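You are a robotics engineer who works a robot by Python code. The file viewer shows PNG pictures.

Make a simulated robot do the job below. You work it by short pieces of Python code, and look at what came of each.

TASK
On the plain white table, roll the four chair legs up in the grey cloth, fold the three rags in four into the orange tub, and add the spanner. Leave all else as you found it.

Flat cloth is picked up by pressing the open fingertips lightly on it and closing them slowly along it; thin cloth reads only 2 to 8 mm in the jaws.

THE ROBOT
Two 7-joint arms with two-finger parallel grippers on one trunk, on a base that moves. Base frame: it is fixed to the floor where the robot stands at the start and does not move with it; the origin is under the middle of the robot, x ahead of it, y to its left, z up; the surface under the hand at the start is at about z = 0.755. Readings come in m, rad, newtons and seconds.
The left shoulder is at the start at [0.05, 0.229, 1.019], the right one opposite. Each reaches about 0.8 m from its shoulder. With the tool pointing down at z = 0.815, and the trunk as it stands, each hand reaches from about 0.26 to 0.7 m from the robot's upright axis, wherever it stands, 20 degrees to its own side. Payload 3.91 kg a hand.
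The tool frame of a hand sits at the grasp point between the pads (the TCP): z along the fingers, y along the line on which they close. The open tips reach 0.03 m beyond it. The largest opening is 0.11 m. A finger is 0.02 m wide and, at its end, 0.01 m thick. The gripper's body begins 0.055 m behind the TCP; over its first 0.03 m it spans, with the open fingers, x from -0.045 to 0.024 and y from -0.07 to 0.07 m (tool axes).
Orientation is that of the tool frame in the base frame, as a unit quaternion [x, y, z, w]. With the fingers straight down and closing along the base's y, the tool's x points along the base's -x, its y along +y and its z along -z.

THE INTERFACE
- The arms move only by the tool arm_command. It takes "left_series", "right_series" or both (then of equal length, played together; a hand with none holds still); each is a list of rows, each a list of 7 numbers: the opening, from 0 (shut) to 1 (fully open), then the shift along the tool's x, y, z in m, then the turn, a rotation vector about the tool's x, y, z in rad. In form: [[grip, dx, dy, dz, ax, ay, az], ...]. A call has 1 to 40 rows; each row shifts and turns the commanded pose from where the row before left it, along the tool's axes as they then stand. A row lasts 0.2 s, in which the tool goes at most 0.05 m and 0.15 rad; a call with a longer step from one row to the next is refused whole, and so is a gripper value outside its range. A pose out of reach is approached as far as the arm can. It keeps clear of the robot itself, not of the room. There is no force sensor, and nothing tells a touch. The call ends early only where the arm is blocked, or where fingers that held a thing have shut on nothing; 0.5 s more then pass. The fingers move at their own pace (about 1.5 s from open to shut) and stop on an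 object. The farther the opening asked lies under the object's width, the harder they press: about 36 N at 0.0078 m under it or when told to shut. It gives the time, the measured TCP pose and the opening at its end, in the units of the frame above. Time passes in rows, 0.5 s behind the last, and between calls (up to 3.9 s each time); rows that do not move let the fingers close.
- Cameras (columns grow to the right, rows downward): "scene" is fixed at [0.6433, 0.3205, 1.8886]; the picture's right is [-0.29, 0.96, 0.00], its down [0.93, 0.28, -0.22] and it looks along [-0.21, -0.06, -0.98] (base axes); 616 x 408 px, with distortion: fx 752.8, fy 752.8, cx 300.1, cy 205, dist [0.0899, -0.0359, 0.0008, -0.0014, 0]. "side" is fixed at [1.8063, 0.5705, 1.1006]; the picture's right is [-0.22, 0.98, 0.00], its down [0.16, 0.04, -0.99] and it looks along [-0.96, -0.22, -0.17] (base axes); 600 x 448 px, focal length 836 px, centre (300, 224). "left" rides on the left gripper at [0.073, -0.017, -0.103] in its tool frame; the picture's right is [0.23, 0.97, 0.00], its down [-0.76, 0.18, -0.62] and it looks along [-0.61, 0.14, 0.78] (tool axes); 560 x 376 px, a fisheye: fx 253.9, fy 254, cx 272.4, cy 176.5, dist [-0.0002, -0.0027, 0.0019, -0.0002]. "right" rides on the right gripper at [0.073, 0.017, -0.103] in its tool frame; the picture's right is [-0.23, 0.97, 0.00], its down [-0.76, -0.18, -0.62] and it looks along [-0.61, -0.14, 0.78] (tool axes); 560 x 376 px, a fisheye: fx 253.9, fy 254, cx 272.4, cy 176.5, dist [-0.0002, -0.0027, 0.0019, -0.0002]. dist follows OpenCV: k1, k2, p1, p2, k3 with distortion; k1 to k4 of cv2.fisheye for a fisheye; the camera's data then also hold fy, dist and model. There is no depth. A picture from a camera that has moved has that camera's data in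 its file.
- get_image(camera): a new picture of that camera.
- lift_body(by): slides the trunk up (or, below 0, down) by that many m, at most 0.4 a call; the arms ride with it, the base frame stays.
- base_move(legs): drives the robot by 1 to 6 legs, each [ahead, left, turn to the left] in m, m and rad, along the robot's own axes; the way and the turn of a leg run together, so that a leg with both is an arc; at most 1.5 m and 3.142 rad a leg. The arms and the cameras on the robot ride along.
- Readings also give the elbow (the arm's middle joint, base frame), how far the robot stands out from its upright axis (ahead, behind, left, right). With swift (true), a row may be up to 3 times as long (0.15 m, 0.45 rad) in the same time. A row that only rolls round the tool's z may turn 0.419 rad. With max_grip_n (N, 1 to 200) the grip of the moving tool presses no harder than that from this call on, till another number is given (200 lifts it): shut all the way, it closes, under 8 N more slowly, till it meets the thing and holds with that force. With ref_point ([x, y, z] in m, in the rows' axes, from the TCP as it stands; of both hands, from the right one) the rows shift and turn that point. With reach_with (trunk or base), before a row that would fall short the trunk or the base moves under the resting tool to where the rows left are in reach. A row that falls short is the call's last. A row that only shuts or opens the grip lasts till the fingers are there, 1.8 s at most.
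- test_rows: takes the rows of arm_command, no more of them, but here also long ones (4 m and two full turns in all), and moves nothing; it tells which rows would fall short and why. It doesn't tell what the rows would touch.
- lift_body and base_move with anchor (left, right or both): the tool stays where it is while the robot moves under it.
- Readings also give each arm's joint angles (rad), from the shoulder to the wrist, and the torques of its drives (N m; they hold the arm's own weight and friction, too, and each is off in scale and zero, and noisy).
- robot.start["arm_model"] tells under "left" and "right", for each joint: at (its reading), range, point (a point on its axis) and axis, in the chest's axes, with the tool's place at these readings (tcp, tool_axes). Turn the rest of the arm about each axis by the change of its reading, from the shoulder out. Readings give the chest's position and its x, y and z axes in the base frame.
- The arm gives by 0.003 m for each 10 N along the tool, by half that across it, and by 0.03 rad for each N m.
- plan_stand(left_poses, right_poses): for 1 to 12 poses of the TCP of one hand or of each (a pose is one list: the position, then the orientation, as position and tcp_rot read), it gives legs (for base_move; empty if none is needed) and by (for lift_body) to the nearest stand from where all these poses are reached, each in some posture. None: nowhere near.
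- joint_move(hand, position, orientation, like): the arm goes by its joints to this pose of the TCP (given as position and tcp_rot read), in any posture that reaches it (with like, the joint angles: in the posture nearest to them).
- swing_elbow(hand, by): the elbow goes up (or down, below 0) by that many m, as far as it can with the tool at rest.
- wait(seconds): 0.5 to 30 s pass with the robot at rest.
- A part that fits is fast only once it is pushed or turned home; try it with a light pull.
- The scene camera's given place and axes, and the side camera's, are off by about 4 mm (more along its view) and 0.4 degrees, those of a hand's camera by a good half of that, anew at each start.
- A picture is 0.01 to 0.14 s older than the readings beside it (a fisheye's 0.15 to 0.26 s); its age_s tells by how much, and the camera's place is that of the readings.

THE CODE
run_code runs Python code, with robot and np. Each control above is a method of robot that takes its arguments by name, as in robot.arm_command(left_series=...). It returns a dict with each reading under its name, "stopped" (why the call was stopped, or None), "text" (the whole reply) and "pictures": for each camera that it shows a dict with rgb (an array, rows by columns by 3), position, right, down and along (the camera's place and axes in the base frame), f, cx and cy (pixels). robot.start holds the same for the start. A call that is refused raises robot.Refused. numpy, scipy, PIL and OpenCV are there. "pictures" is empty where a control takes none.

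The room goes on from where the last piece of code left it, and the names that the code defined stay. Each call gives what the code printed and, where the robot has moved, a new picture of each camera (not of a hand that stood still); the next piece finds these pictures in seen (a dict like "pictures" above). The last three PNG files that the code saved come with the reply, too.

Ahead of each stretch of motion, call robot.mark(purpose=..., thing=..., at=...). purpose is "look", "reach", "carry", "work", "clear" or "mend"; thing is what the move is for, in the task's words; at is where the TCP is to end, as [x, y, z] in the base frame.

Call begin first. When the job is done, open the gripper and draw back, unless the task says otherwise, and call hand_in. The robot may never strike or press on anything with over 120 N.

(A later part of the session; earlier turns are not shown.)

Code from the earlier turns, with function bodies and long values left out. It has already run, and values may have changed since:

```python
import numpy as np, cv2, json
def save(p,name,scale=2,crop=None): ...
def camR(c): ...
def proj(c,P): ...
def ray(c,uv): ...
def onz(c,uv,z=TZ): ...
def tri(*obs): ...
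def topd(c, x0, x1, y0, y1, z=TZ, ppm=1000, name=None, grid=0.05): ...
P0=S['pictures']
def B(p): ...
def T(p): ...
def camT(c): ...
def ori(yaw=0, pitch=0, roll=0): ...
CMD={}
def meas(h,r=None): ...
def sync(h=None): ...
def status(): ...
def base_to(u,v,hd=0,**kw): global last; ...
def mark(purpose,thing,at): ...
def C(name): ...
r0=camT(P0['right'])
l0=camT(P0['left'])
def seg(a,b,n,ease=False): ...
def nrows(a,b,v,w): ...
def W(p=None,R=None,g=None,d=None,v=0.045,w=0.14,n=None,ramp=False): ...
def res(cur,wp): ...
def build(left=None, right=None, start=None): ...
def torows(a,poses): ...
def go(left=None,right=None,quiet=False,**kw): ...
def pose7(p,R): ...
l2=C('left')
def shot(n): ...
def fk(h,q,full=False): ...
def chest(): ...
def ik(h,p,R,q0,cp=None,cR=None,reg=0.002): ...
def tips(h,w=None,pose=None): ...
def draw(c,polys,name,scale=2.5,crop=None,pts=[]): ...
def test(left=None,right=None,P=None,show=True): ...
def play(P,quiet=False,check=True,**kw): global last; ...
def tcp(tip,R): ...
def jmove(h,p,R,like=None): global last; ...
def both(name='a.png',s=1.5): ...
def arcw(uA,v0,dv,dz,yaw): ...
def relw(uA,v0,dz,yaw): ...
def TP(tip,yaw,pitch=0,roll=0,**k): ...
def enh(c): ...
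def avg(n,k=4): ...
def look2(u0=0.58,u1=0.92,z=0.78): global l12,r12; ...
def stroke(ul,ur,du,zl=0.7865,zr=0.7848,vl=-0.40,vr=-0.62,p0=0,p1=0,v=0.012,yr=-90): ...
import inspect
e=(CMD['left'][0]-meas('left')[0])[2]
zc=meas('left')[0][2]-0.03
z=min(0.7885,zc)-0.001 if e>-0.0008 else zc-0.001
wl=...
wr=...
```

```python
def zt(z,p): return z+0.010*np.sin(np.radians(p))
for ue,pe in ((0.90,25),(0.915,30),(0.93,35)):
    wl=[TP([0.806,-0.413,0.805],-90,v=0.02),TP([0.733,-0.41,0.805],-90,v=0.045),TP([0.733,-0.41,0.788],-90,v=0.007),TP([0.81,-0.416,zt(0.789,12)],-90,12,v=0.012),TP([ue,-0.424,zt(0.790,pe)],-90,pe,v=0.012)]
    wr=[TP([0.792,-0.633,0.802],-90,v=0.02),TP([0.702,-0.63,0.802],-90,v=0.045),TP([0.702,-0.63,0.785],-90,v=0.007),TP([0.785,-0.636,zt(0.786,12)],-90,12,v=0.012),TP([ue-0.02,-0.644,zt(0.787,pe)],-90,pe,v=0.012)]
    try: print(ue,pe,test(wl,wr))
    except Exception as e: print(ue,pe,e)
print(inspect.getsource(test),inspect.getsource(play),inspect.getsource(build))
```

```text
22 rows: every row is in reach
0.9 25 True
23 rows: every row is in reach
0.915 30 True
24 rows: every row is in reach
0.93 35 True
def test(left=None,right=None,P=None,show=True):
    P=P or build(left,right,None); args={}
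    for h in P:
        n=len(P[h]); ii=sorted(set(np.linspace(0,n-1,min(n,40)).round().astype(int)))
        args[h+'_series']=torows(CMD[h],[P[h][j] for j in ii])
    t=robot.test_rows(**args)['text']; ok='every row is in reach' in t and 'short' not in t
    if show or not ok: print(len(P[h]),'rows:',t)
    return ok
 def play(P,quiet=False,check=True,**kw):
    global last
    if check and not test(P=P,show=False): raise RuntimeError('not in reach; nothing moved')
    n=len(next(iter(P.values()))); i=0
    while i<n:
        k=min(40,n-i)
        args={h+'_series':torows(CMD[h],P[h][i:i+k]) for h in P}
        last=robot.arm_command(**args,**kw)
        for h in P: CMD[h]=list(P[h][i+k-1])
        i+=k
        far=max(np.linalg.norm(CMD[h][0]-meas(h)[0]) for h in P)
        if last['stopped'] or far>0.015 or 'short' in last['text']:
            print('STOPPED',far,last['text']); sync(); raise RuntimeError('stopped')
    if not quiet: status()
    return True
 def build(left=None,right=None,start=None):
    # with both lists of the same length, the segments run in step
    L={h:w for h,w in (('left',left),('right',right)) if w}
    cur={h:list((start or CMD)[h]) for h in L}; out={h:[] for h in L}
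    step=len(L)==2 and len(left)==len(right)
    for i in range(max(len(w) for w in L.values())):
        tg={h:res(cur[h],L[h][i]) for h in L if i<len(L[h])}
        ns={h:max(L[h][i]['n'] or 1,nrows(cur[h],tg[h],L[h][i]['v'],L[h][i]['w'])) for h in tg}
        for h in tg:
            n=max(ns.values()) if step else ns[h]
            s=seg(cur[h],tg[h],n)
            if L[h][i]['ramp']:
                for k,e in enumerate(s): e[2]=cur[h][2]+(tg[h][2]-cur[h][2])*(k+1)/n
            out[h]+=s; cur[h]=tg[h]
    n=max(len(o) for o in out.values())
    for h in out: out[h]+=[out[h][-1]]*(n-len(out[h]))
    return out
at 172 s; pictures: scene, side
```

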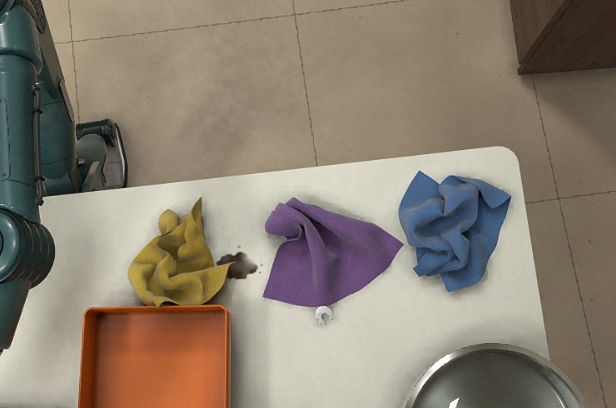

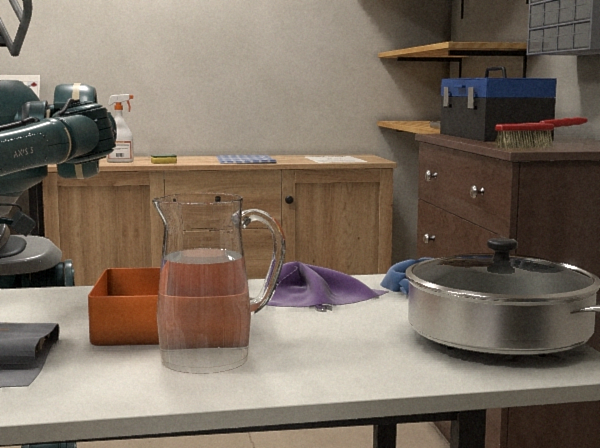

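```python
mark('work','chair legs in the grey cloth',[0.835,-0.418,0.82])
wl=[TP([0.806,-0.413,0.805],-90,v=0.02),TP([0.731,-0.41,0.805],-90,v=0.045),TP([0.731,-0.41,0.788],-90,v=0.007),TP([0.84,-0.418,zt(0.789,18)],-90,18,v=0.012)]
wr=[TP([0.792,-0.633,0.802],-90,v=0.02),TP([0.70,-0.63,0.802],-90,v=0.045),TP([0.70,-0.63,0.785],-90,v=0.007),TP([0.818,-0.638,zt(0.786,18)],-90,18,v=0.012)]
go(wl,wr)
look2(0.66,1.0,0.78)
```

```text
t 175.9 stopped None robotT [ 0.182 -0.519] hd -0.1 chest z 1.0167 out [0.68, 0.3, 0.35, 0.39]
left [ 0.8325 -0.4175  0.8214] cmd-meas [-1.7 -0.5 -0.8] rot err 0.006 w 0.0 z [ 0.31 -0.   -0.95] y [0.95 0.   0.31] q [ 1.68  0.23 -1.86  0.98  1.59 -1.18 -0.8 ] elb [ 0.54 -0.24  1.04]
right [ 0.8082 -0.6375  0.819 ] cmd-meas [ 0.5 -0.5 -1.4] rot err 0.005 w 0.0 z [ 0.31 -0.   -0.95] y [0.95 0.   0.31] q [ 1.69  0.35 -1.84  1.18 -1.62  1.18 -0.71] elb [ 0.53 -0.84  1.05]
at 176 s; pictures: scene, right, left, side, b.png, a.png, c.png
```

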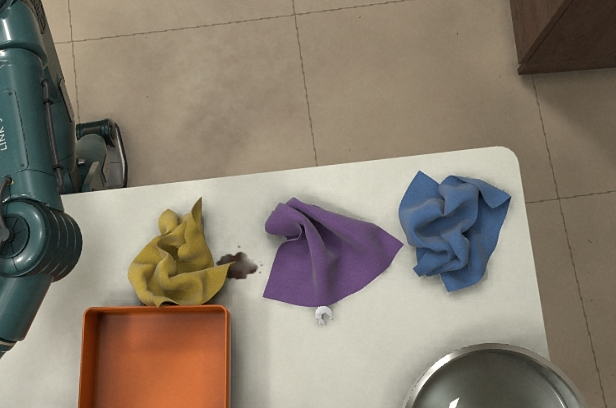

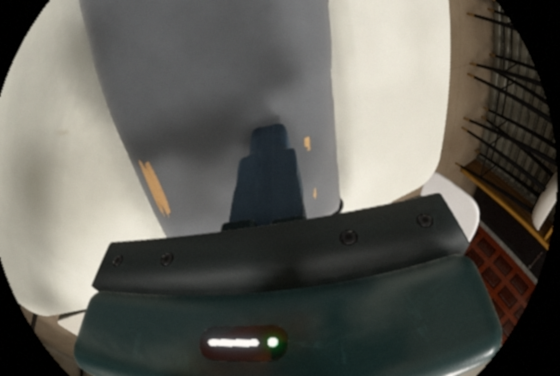

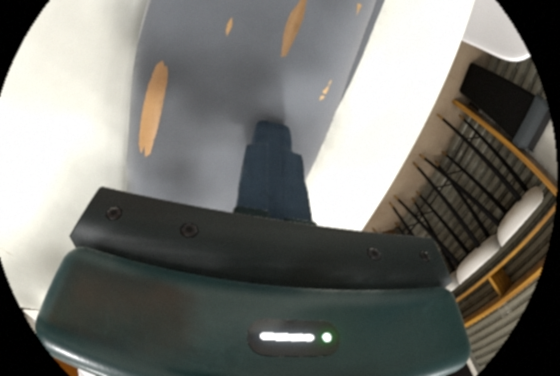

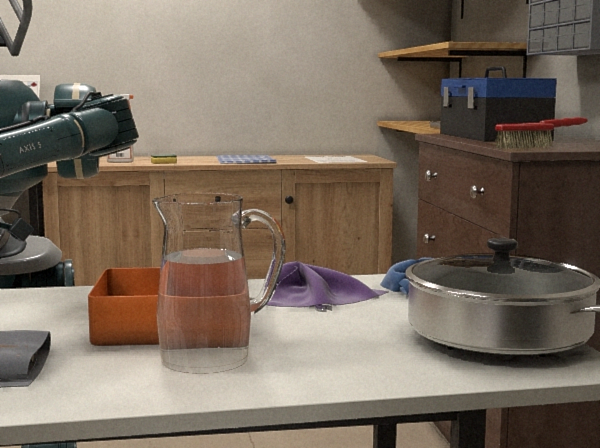

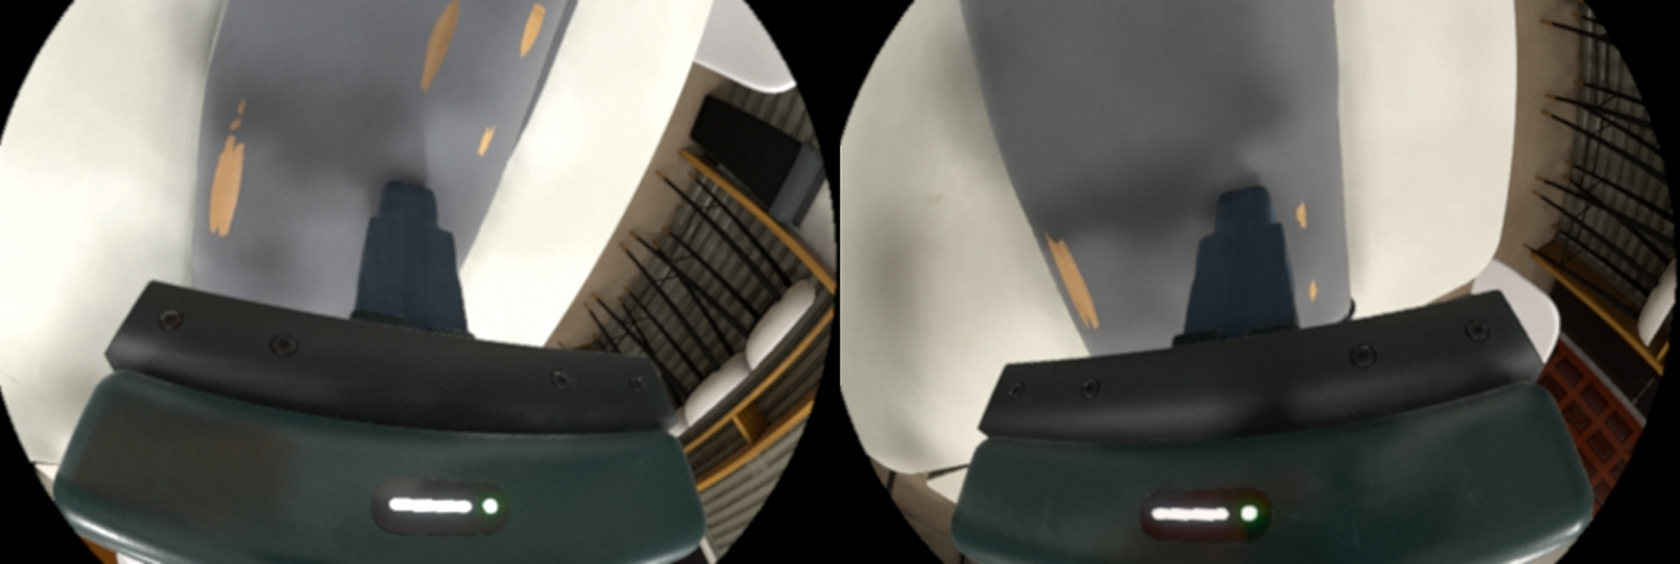

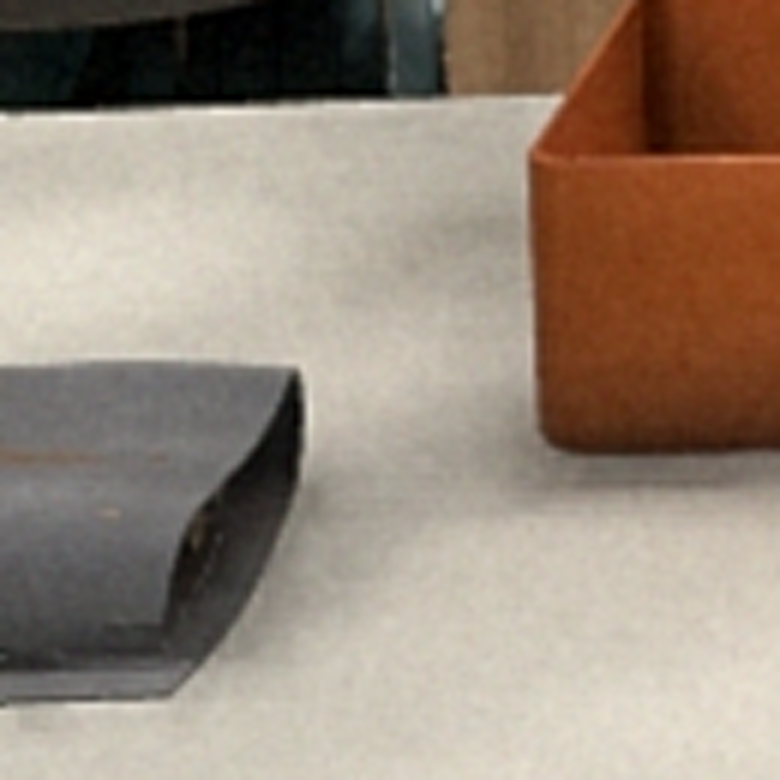

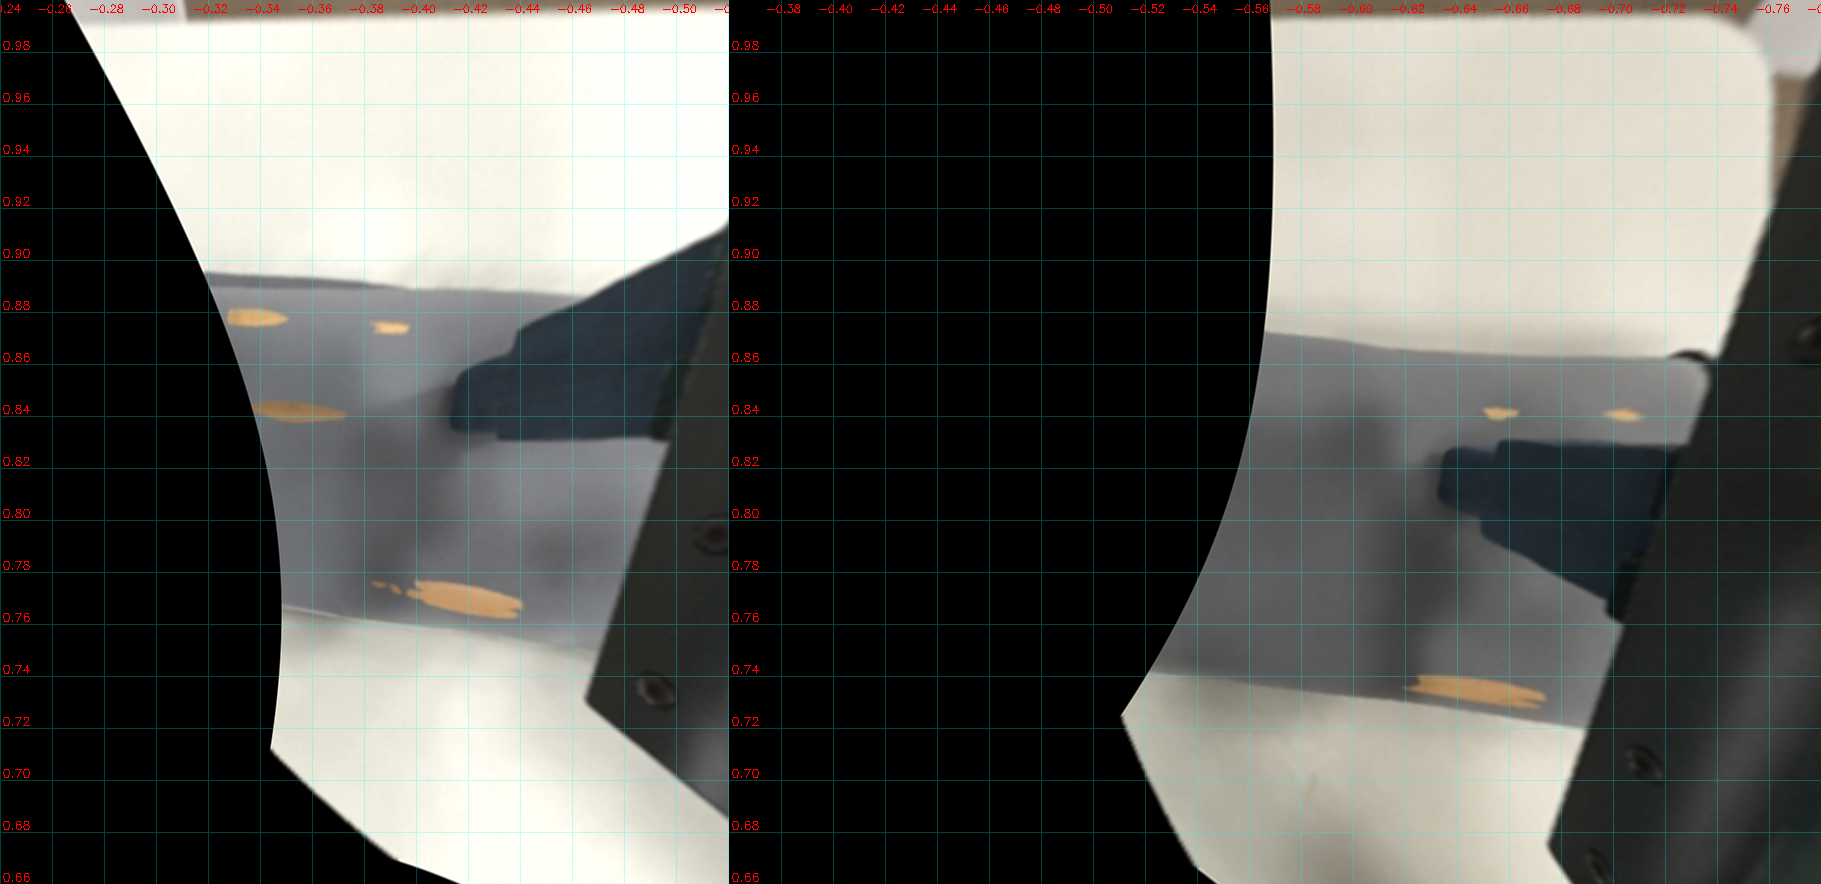

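```python
mark('work','chair legs in the grey cloth',[0.91,-0.423,0.82])
go([TP([0.927,-0.423,zt(0.7895,33)],-90,33,v=0.012)],[TP([0.905,-0.643,zt(0.787,33)],-90,33,v=0.012)])
look2(0.68,1.02,0.78)
```

```text
t 177.9 stopped None robotT [ 0.182 -0.519] hd -0.1 chest z 1.0166 out [0.75, 0.3, 0.3, 0.36]
left [ 0.9123 -0.423   0.8203] cmd-meas [-1.6 -0.  -0.2] rot err 0.002 w 0.0 z [ 0.54 -0.   -0.84] y [ 0.84 -0.    0.54] q [ 1.59  0.07 -1.84  0.62  1.45 -0.95 -0.91] elb [ 0.54 -0.29  1.02]
right [ 0.888  -0.6423  0.817 ] cmd-meas [ 0.7 -0.7  0.6] rot err 0.006 w 0.0 z [ 0.54 -0.   -0.84] y [0.84 0.01 0.54] q [ 1.62  0.24 -1.86  0.92 -1.78  0.95 -0.76] elb [ 0.54 -0.8   1.03]
at 178 s; pictures: scene, right, left, side, b.png, a.png, c.png
```

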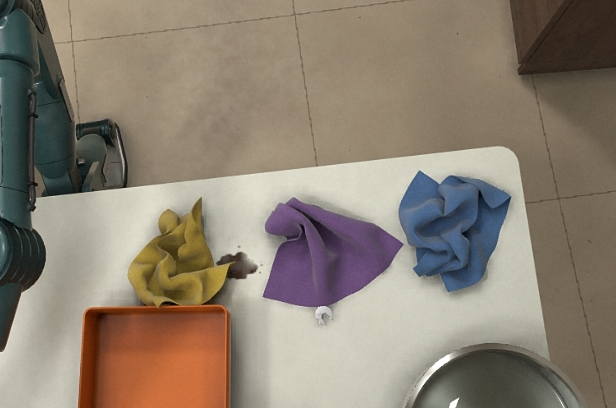

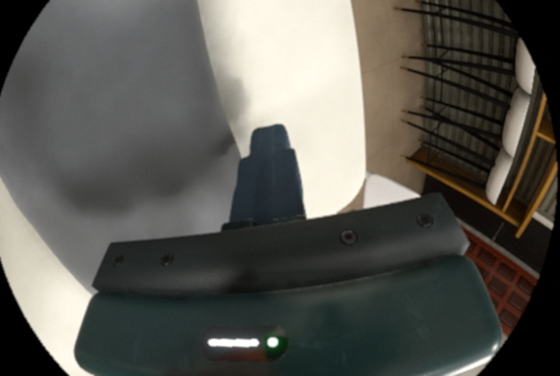

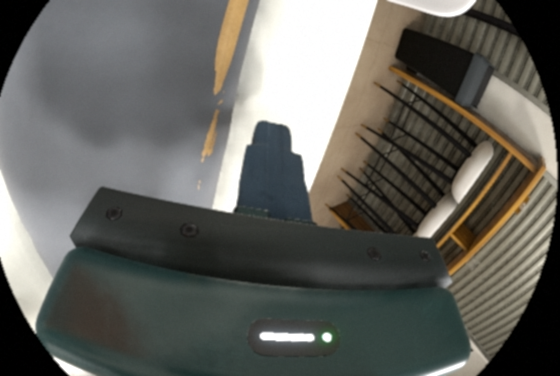

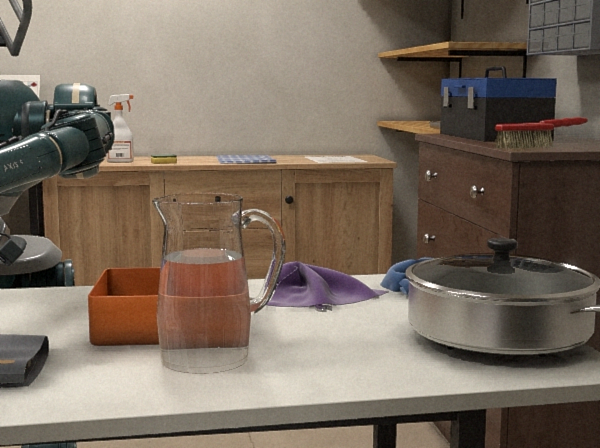

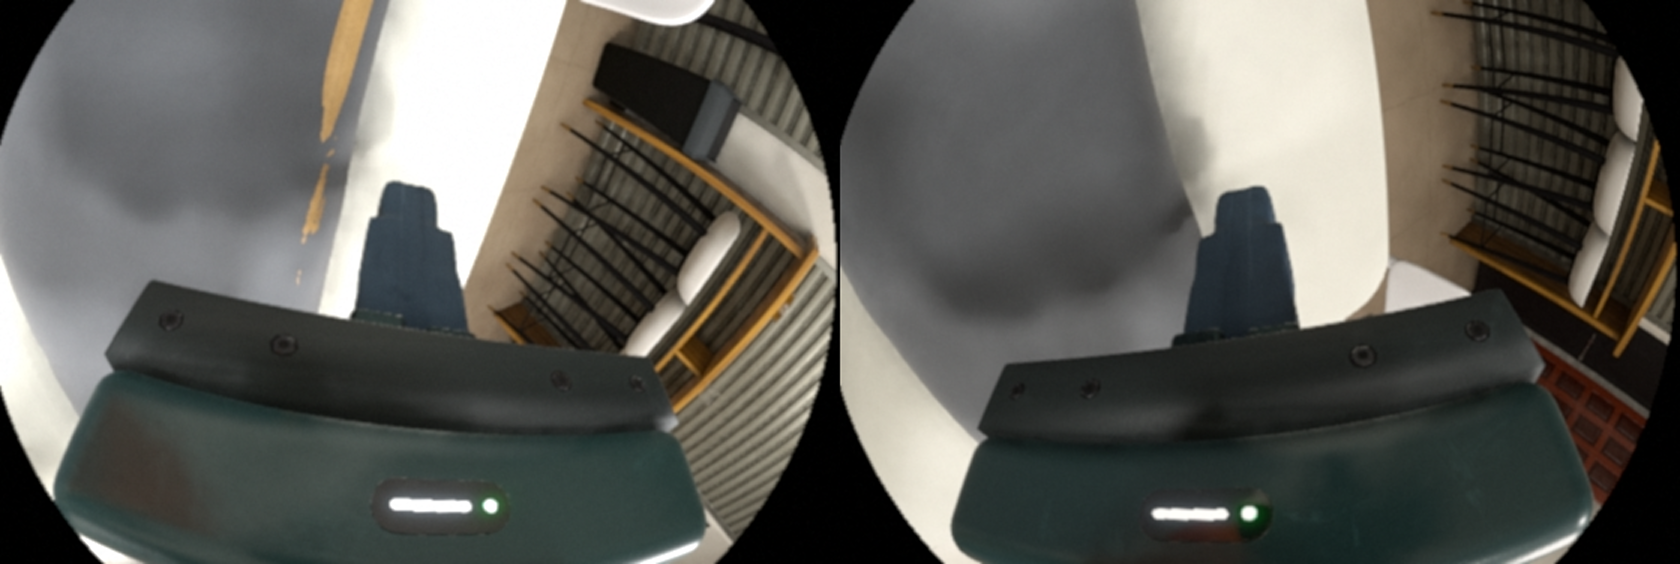

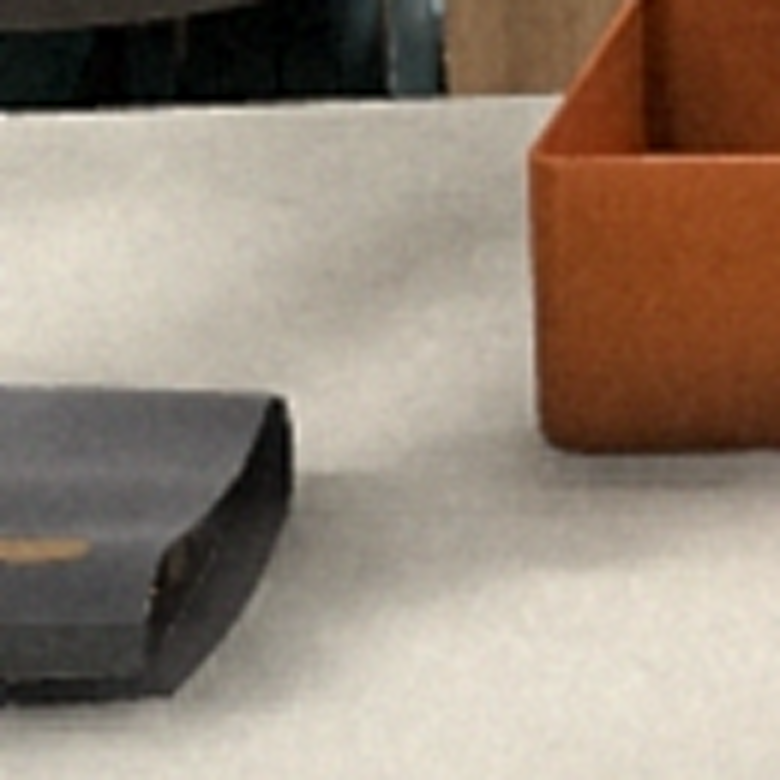

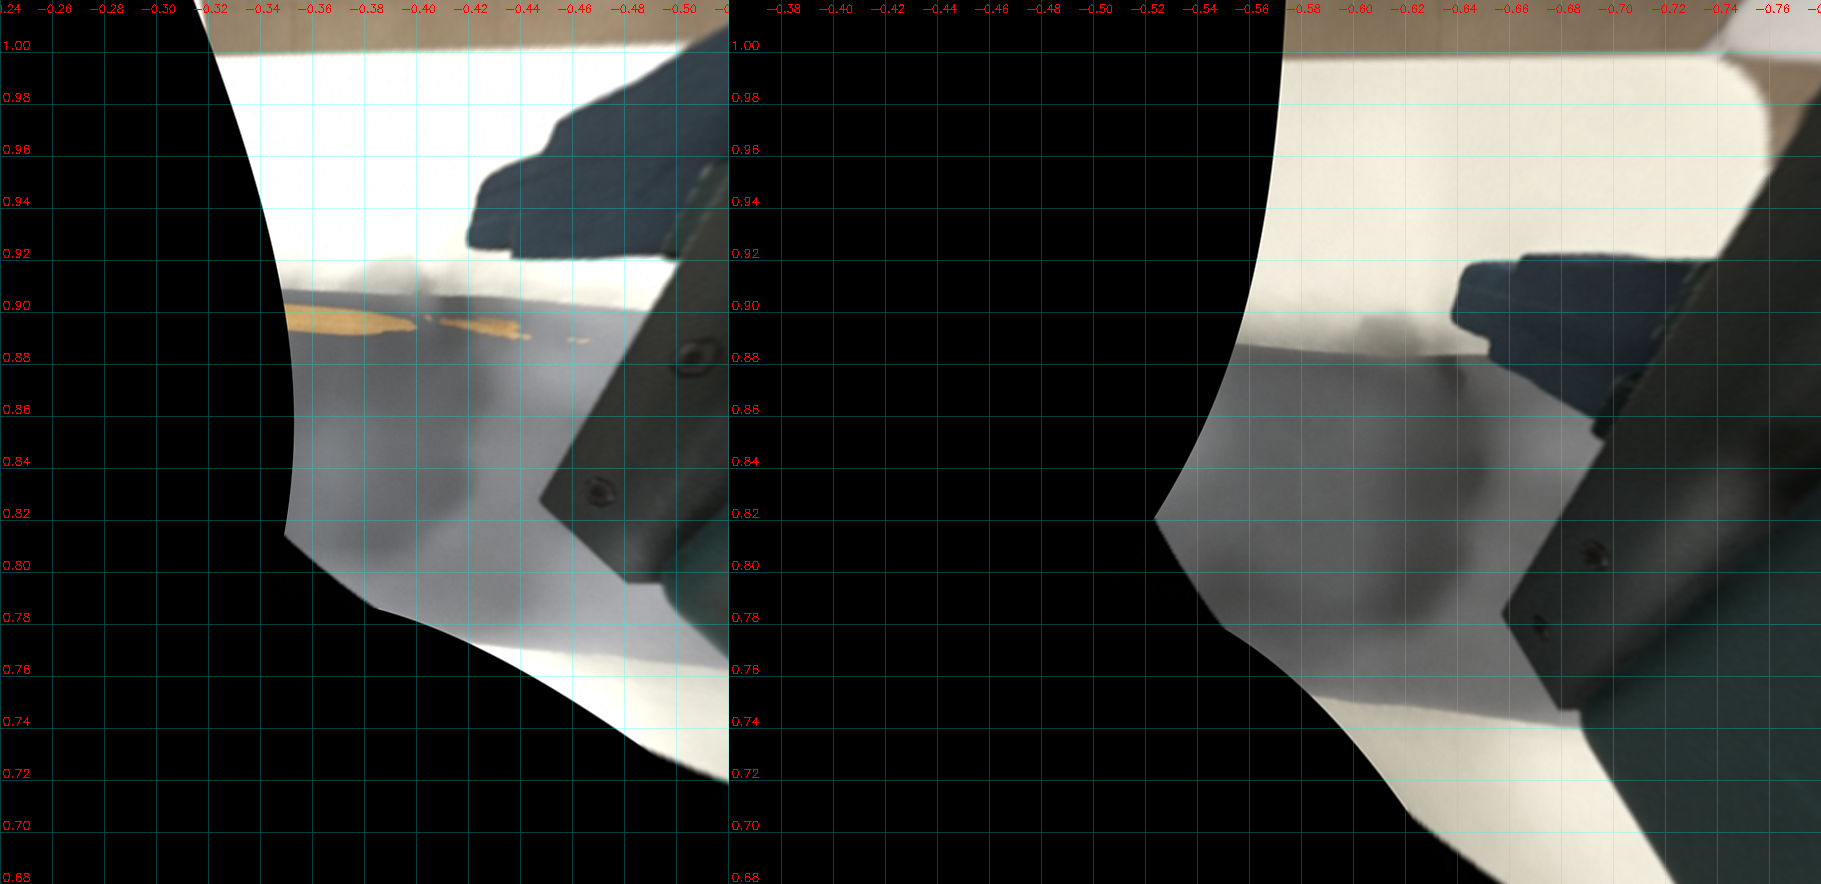

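```python
mark('work','chair legs in the grey cloth',[0.875,-0.423,0.82])
wl=[TP([0.92,-0.423,0.81],-90,31,v=0.02),TP([0.815,-0.42,0.808],-90,16,v=0.045),TP([0.815,-0.42,zt(0.788,16)],-90,16,v=0.007),TP([0.882,-0.424,zt(0.7885,22)],-90,22,v=0.012)]
wr=[TP([0.90,-0.643,0.808],-90,31,v=0.02),TP([0.787,-0.64,0.805],-90,16,v=0.045),TP([0.787,-0.64,zt(0.7853,16)],-90,16,v=0.007),TP([0.857,-0.644,zt(0.7858,22)],-90,22,v=0.012)]
go(wl,wr)
mark('clear','grey cloth',[0.80,-0.42,0.90])
go([TP([0.878,-0.424,0.815],-90,22,v=0.02),TP([0.80,-0.43,0.875],-90,10)],[TP([0.853,-0.644,0.812],-90,22,v=0.02),TP([0.78,-0.66,0.875],-90,10)])
look2(0.68,1.02,0.78)
```

```text
t 180.9 stopped None robotT [ 0.182 -0.519] hd -0.1 chest z 1.0165 out [0.72, 0.3, 0.31, 0.37]
left [ 0.8719 -0.4239  0.8208] cmd-meas [-1.2 -0.1 -0.7] rot err 0.003 w 0.0 z [ 0.37 -0.   -0.93] y [ 0.93 -0.    0.37] q [ 1.63  0.11 -1.83  0.72  1.57 -1.13 -0.92] elb [ 0.54 -0.27  1.03]
right [ 0.8449 -0.6431  0.8178] cmd-meas [ 0.9 -0.9 -0.4] rot err 0.004 w 0.0 z [ 0.38  0.   -0.93] y [0.93 0.   0.38] q [ 1.66  0.29 -1.84  1.02 -1.64  1.12 -0.79] elb [ 0.53 -0.82  1.04]
t 182.4 stopped None robotT [ 0.182 -0.519] hd -0.1 chest z 1.0165 out [0.66, 0.3, 0.34, 0.41]
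left [ 0.7962 -0.4293  0.9048] cmd-meas [-1.4 -0.7 -0.3] rot err 0.002 w 0.0 z [ 0.17  0.   -0.98] y [0.98 0.   0.17] q [ 1.81  0.23 -1.77  1.    1.72 -1.45 -0.81] elb [ 0.53 -0.24  1.09]
right [ 0.774  -0.6597  0.9045] cmd-meas [ 0.7 -0.3  0. ] rot err 0.004 w 0.0 z [ 0.18 -0.   -0.98] y [ 0.98 -0.    0.18] q [ 1.83  0.42 -1.76  1.23 -1.45  1.45 -0.78] elb [ 0.51 -0.86  1.09]
at 182 s; pictures: scene, right, left, side, b.png, a.png, c.png
```

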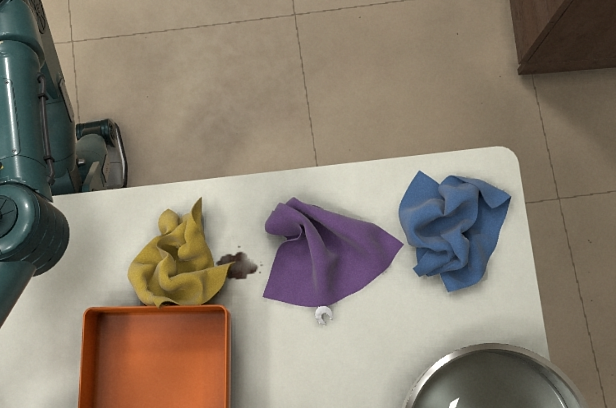

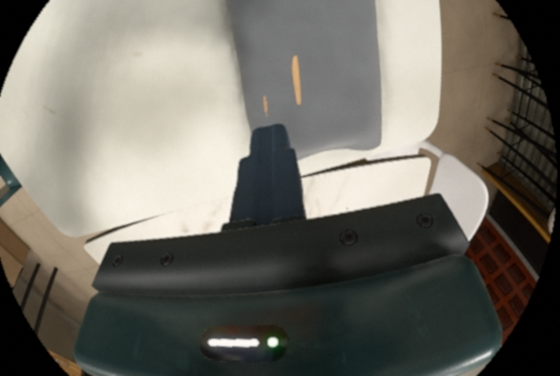

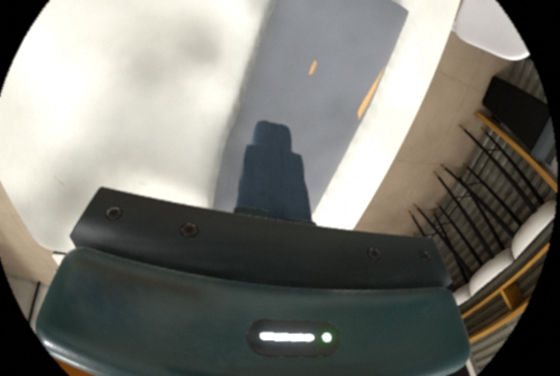

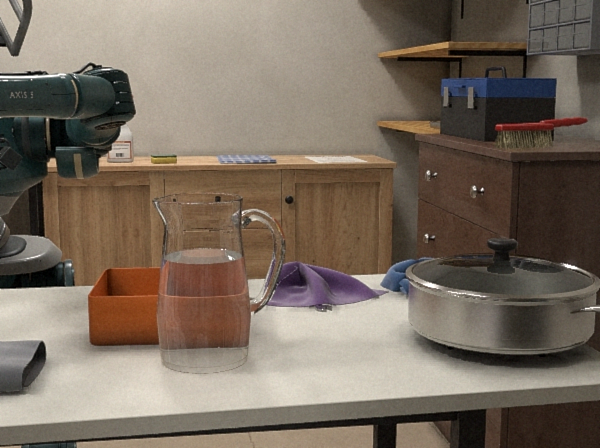

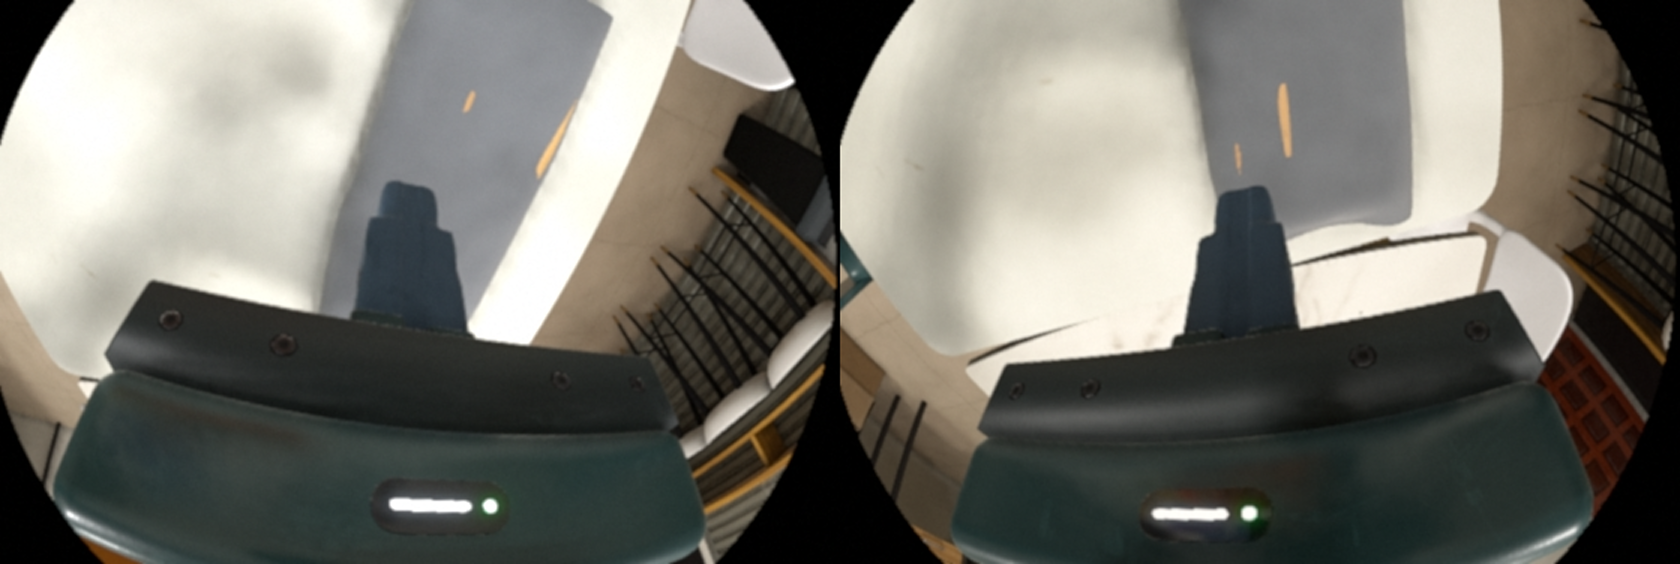

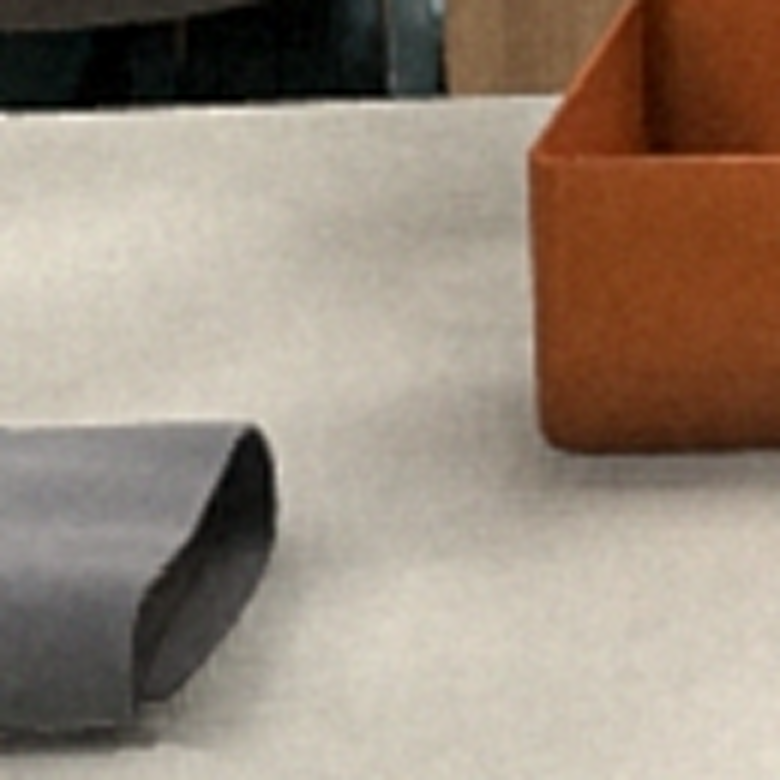

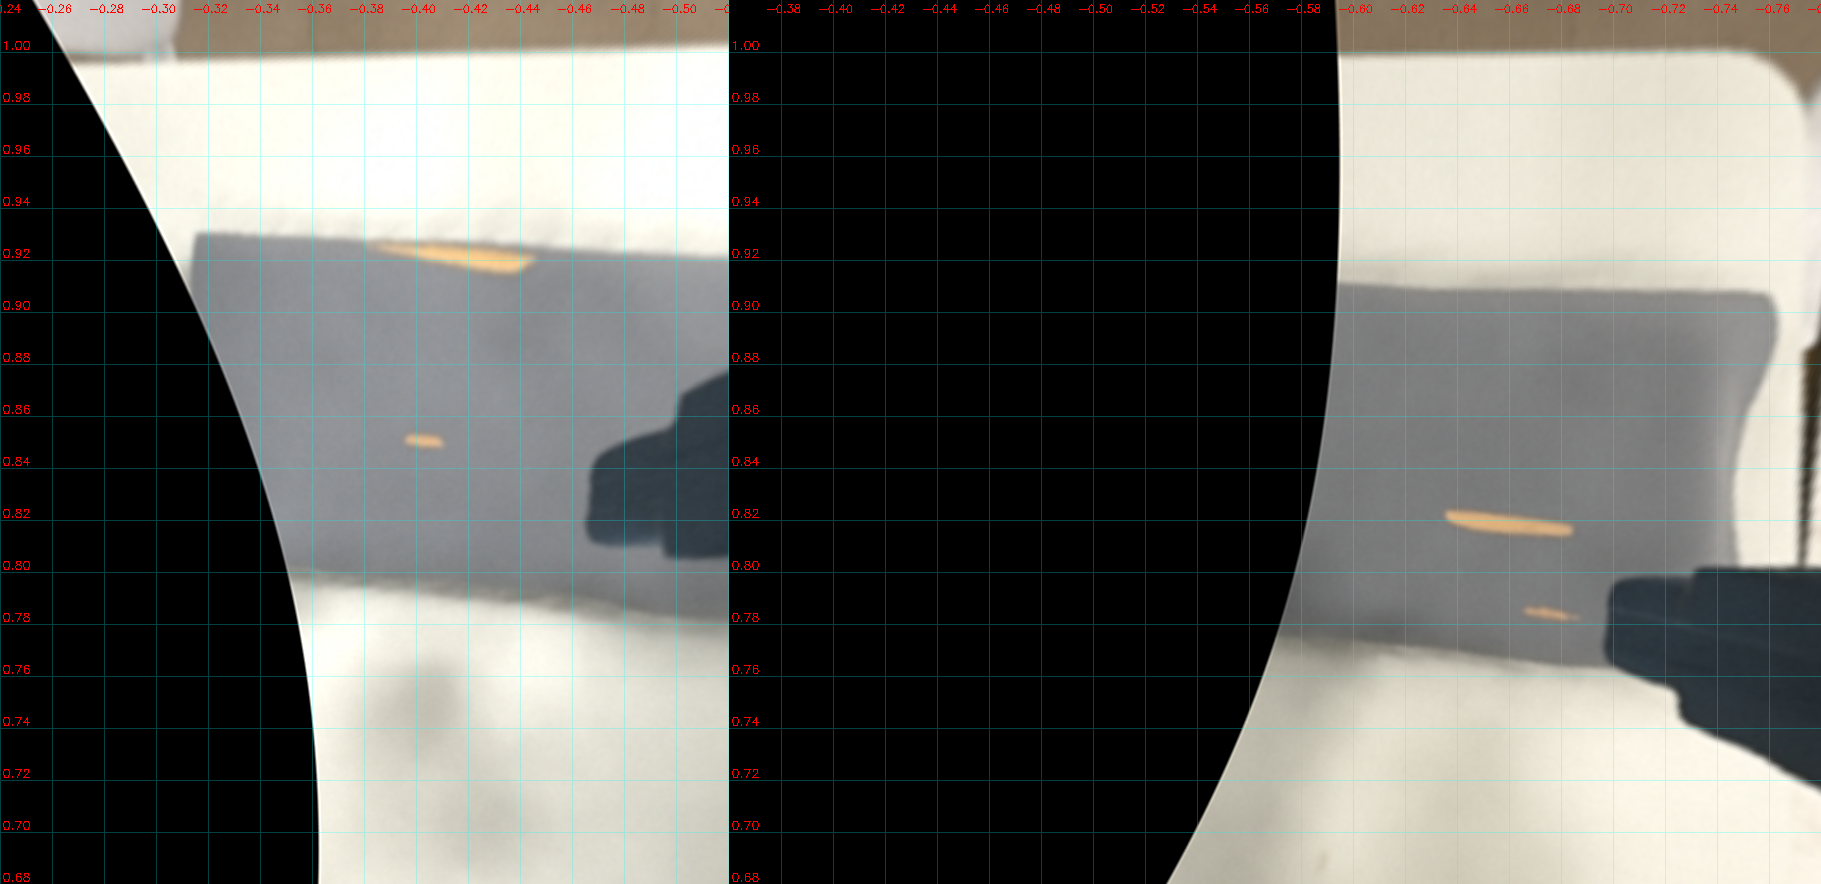

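```python
sc=avg('scene',8); sd=avg('side',8)
save(sc,'a.png',6,(110,175,280,330))
save(sc,'b.png',6,(250,150,530,335))
save(sd,'c.png',6,(240,240,470,330))
```

```text
at 182 s; pictures: a.png, b.png, c.png
```

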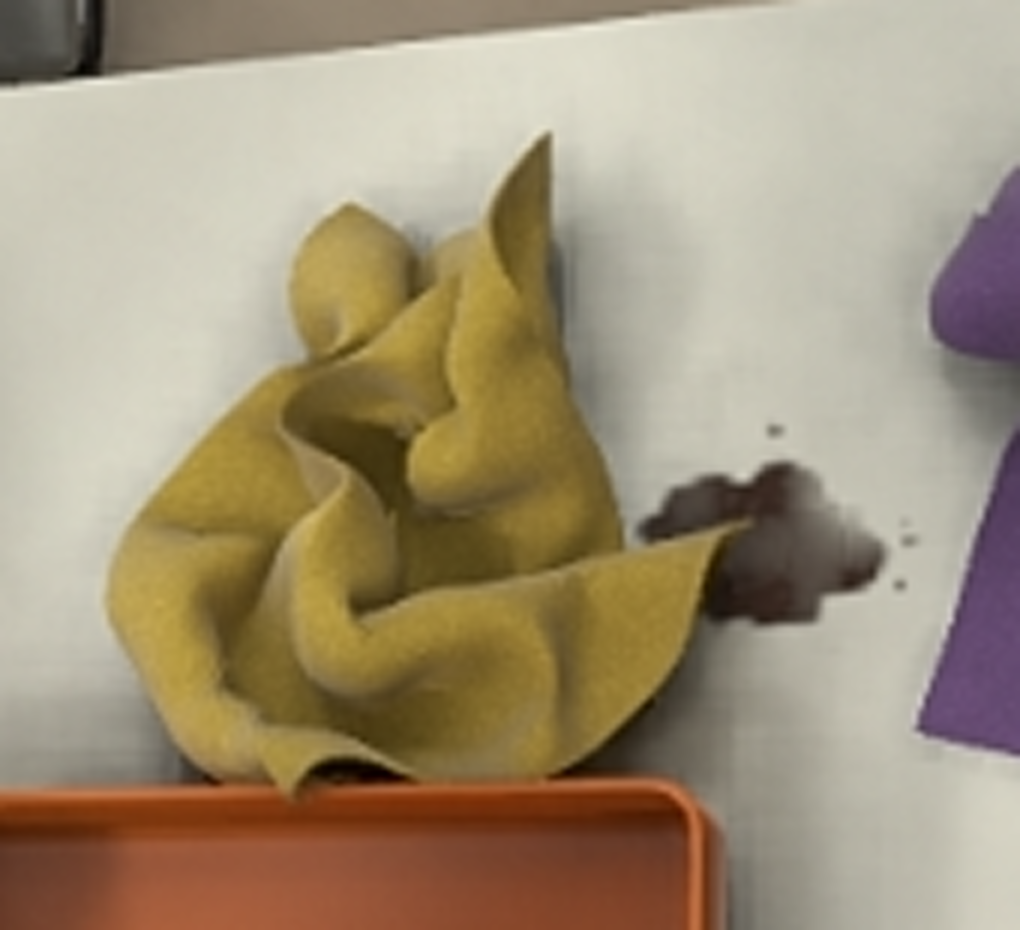

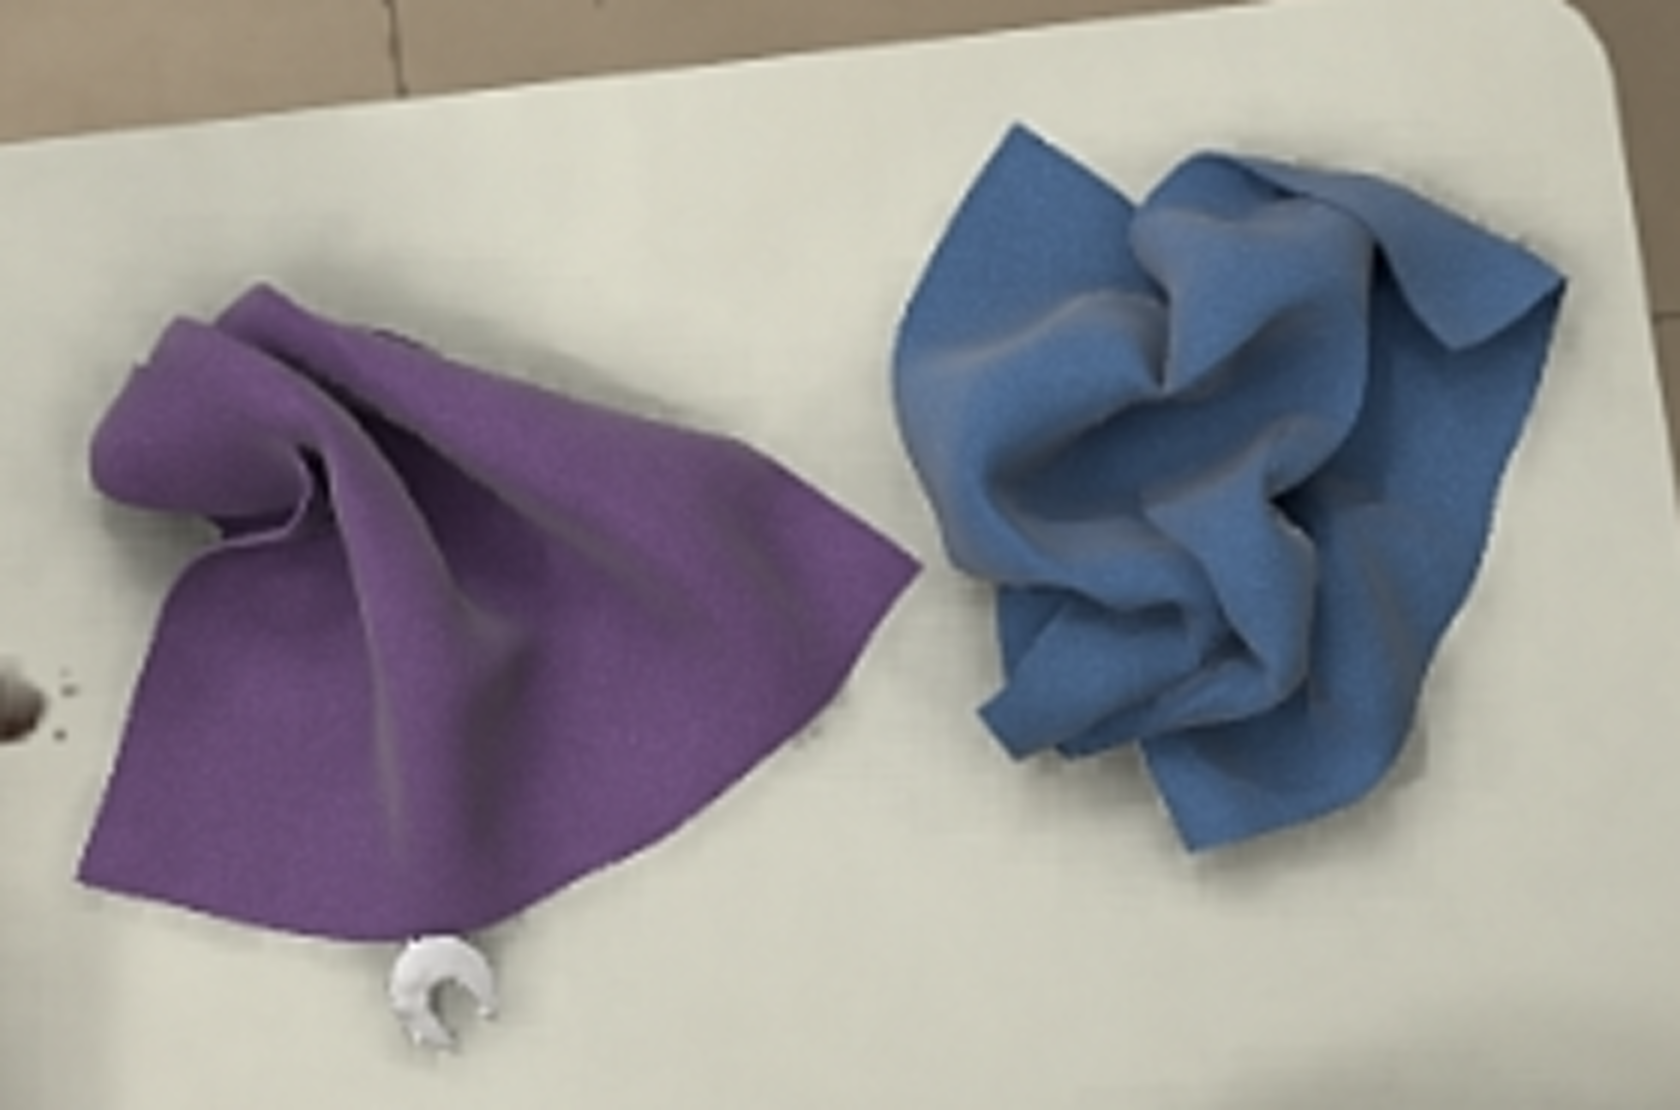

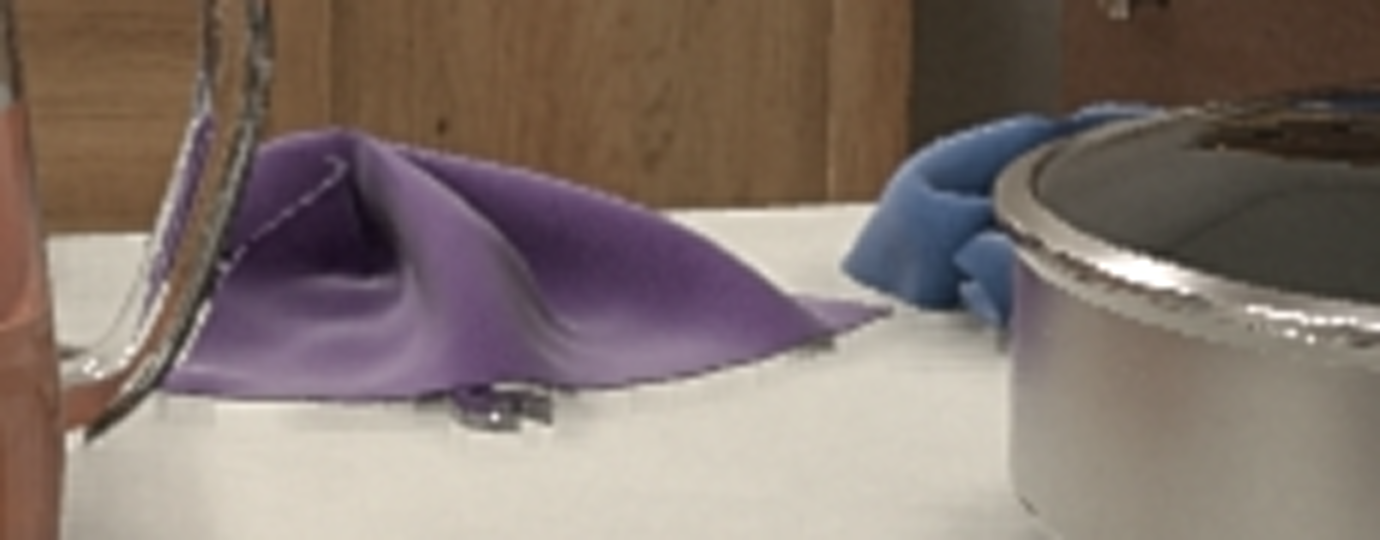

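```python
save(l2,'a.png',3)
print(l2['position'],l2['along'])
print(type(P0), P0.keys())
for n in ('l0','r0','r1','r2','l1'):
    if n in globals(): 
        c=globals()[n]
        if isinstance(c,dict): print(n,np.round(c['position'],3),np.round(c['along'],2))
save(np.hstack([l0['rgb'],r0['rgb']]),'b.png',1.6)
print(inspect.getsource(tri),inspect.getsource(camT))
```

```text
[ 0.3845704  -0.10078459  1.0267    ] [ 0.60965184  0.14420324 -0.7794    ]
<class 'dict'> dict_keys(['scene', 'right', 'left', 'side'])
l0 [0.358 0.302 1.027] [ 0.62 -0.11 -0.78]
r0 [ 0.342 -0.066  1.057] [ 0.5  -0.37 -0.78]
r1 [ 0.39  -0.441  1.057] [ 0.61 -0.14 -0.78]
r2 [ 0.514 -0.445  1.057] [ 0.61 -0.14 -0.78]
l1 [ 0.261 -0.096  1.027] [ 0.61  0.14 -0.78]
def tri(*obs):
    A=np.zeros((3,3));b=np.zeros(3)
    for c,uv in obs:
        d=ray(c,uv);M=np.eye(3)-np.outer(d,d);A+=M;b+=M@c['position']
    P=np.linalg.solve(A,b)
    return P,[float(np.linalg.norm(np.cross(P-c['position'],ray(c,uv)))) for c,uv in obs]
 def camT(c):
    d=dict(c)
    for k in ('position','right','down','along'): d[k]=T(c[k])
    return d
at 182 s; pictures: a.png, b.png
```

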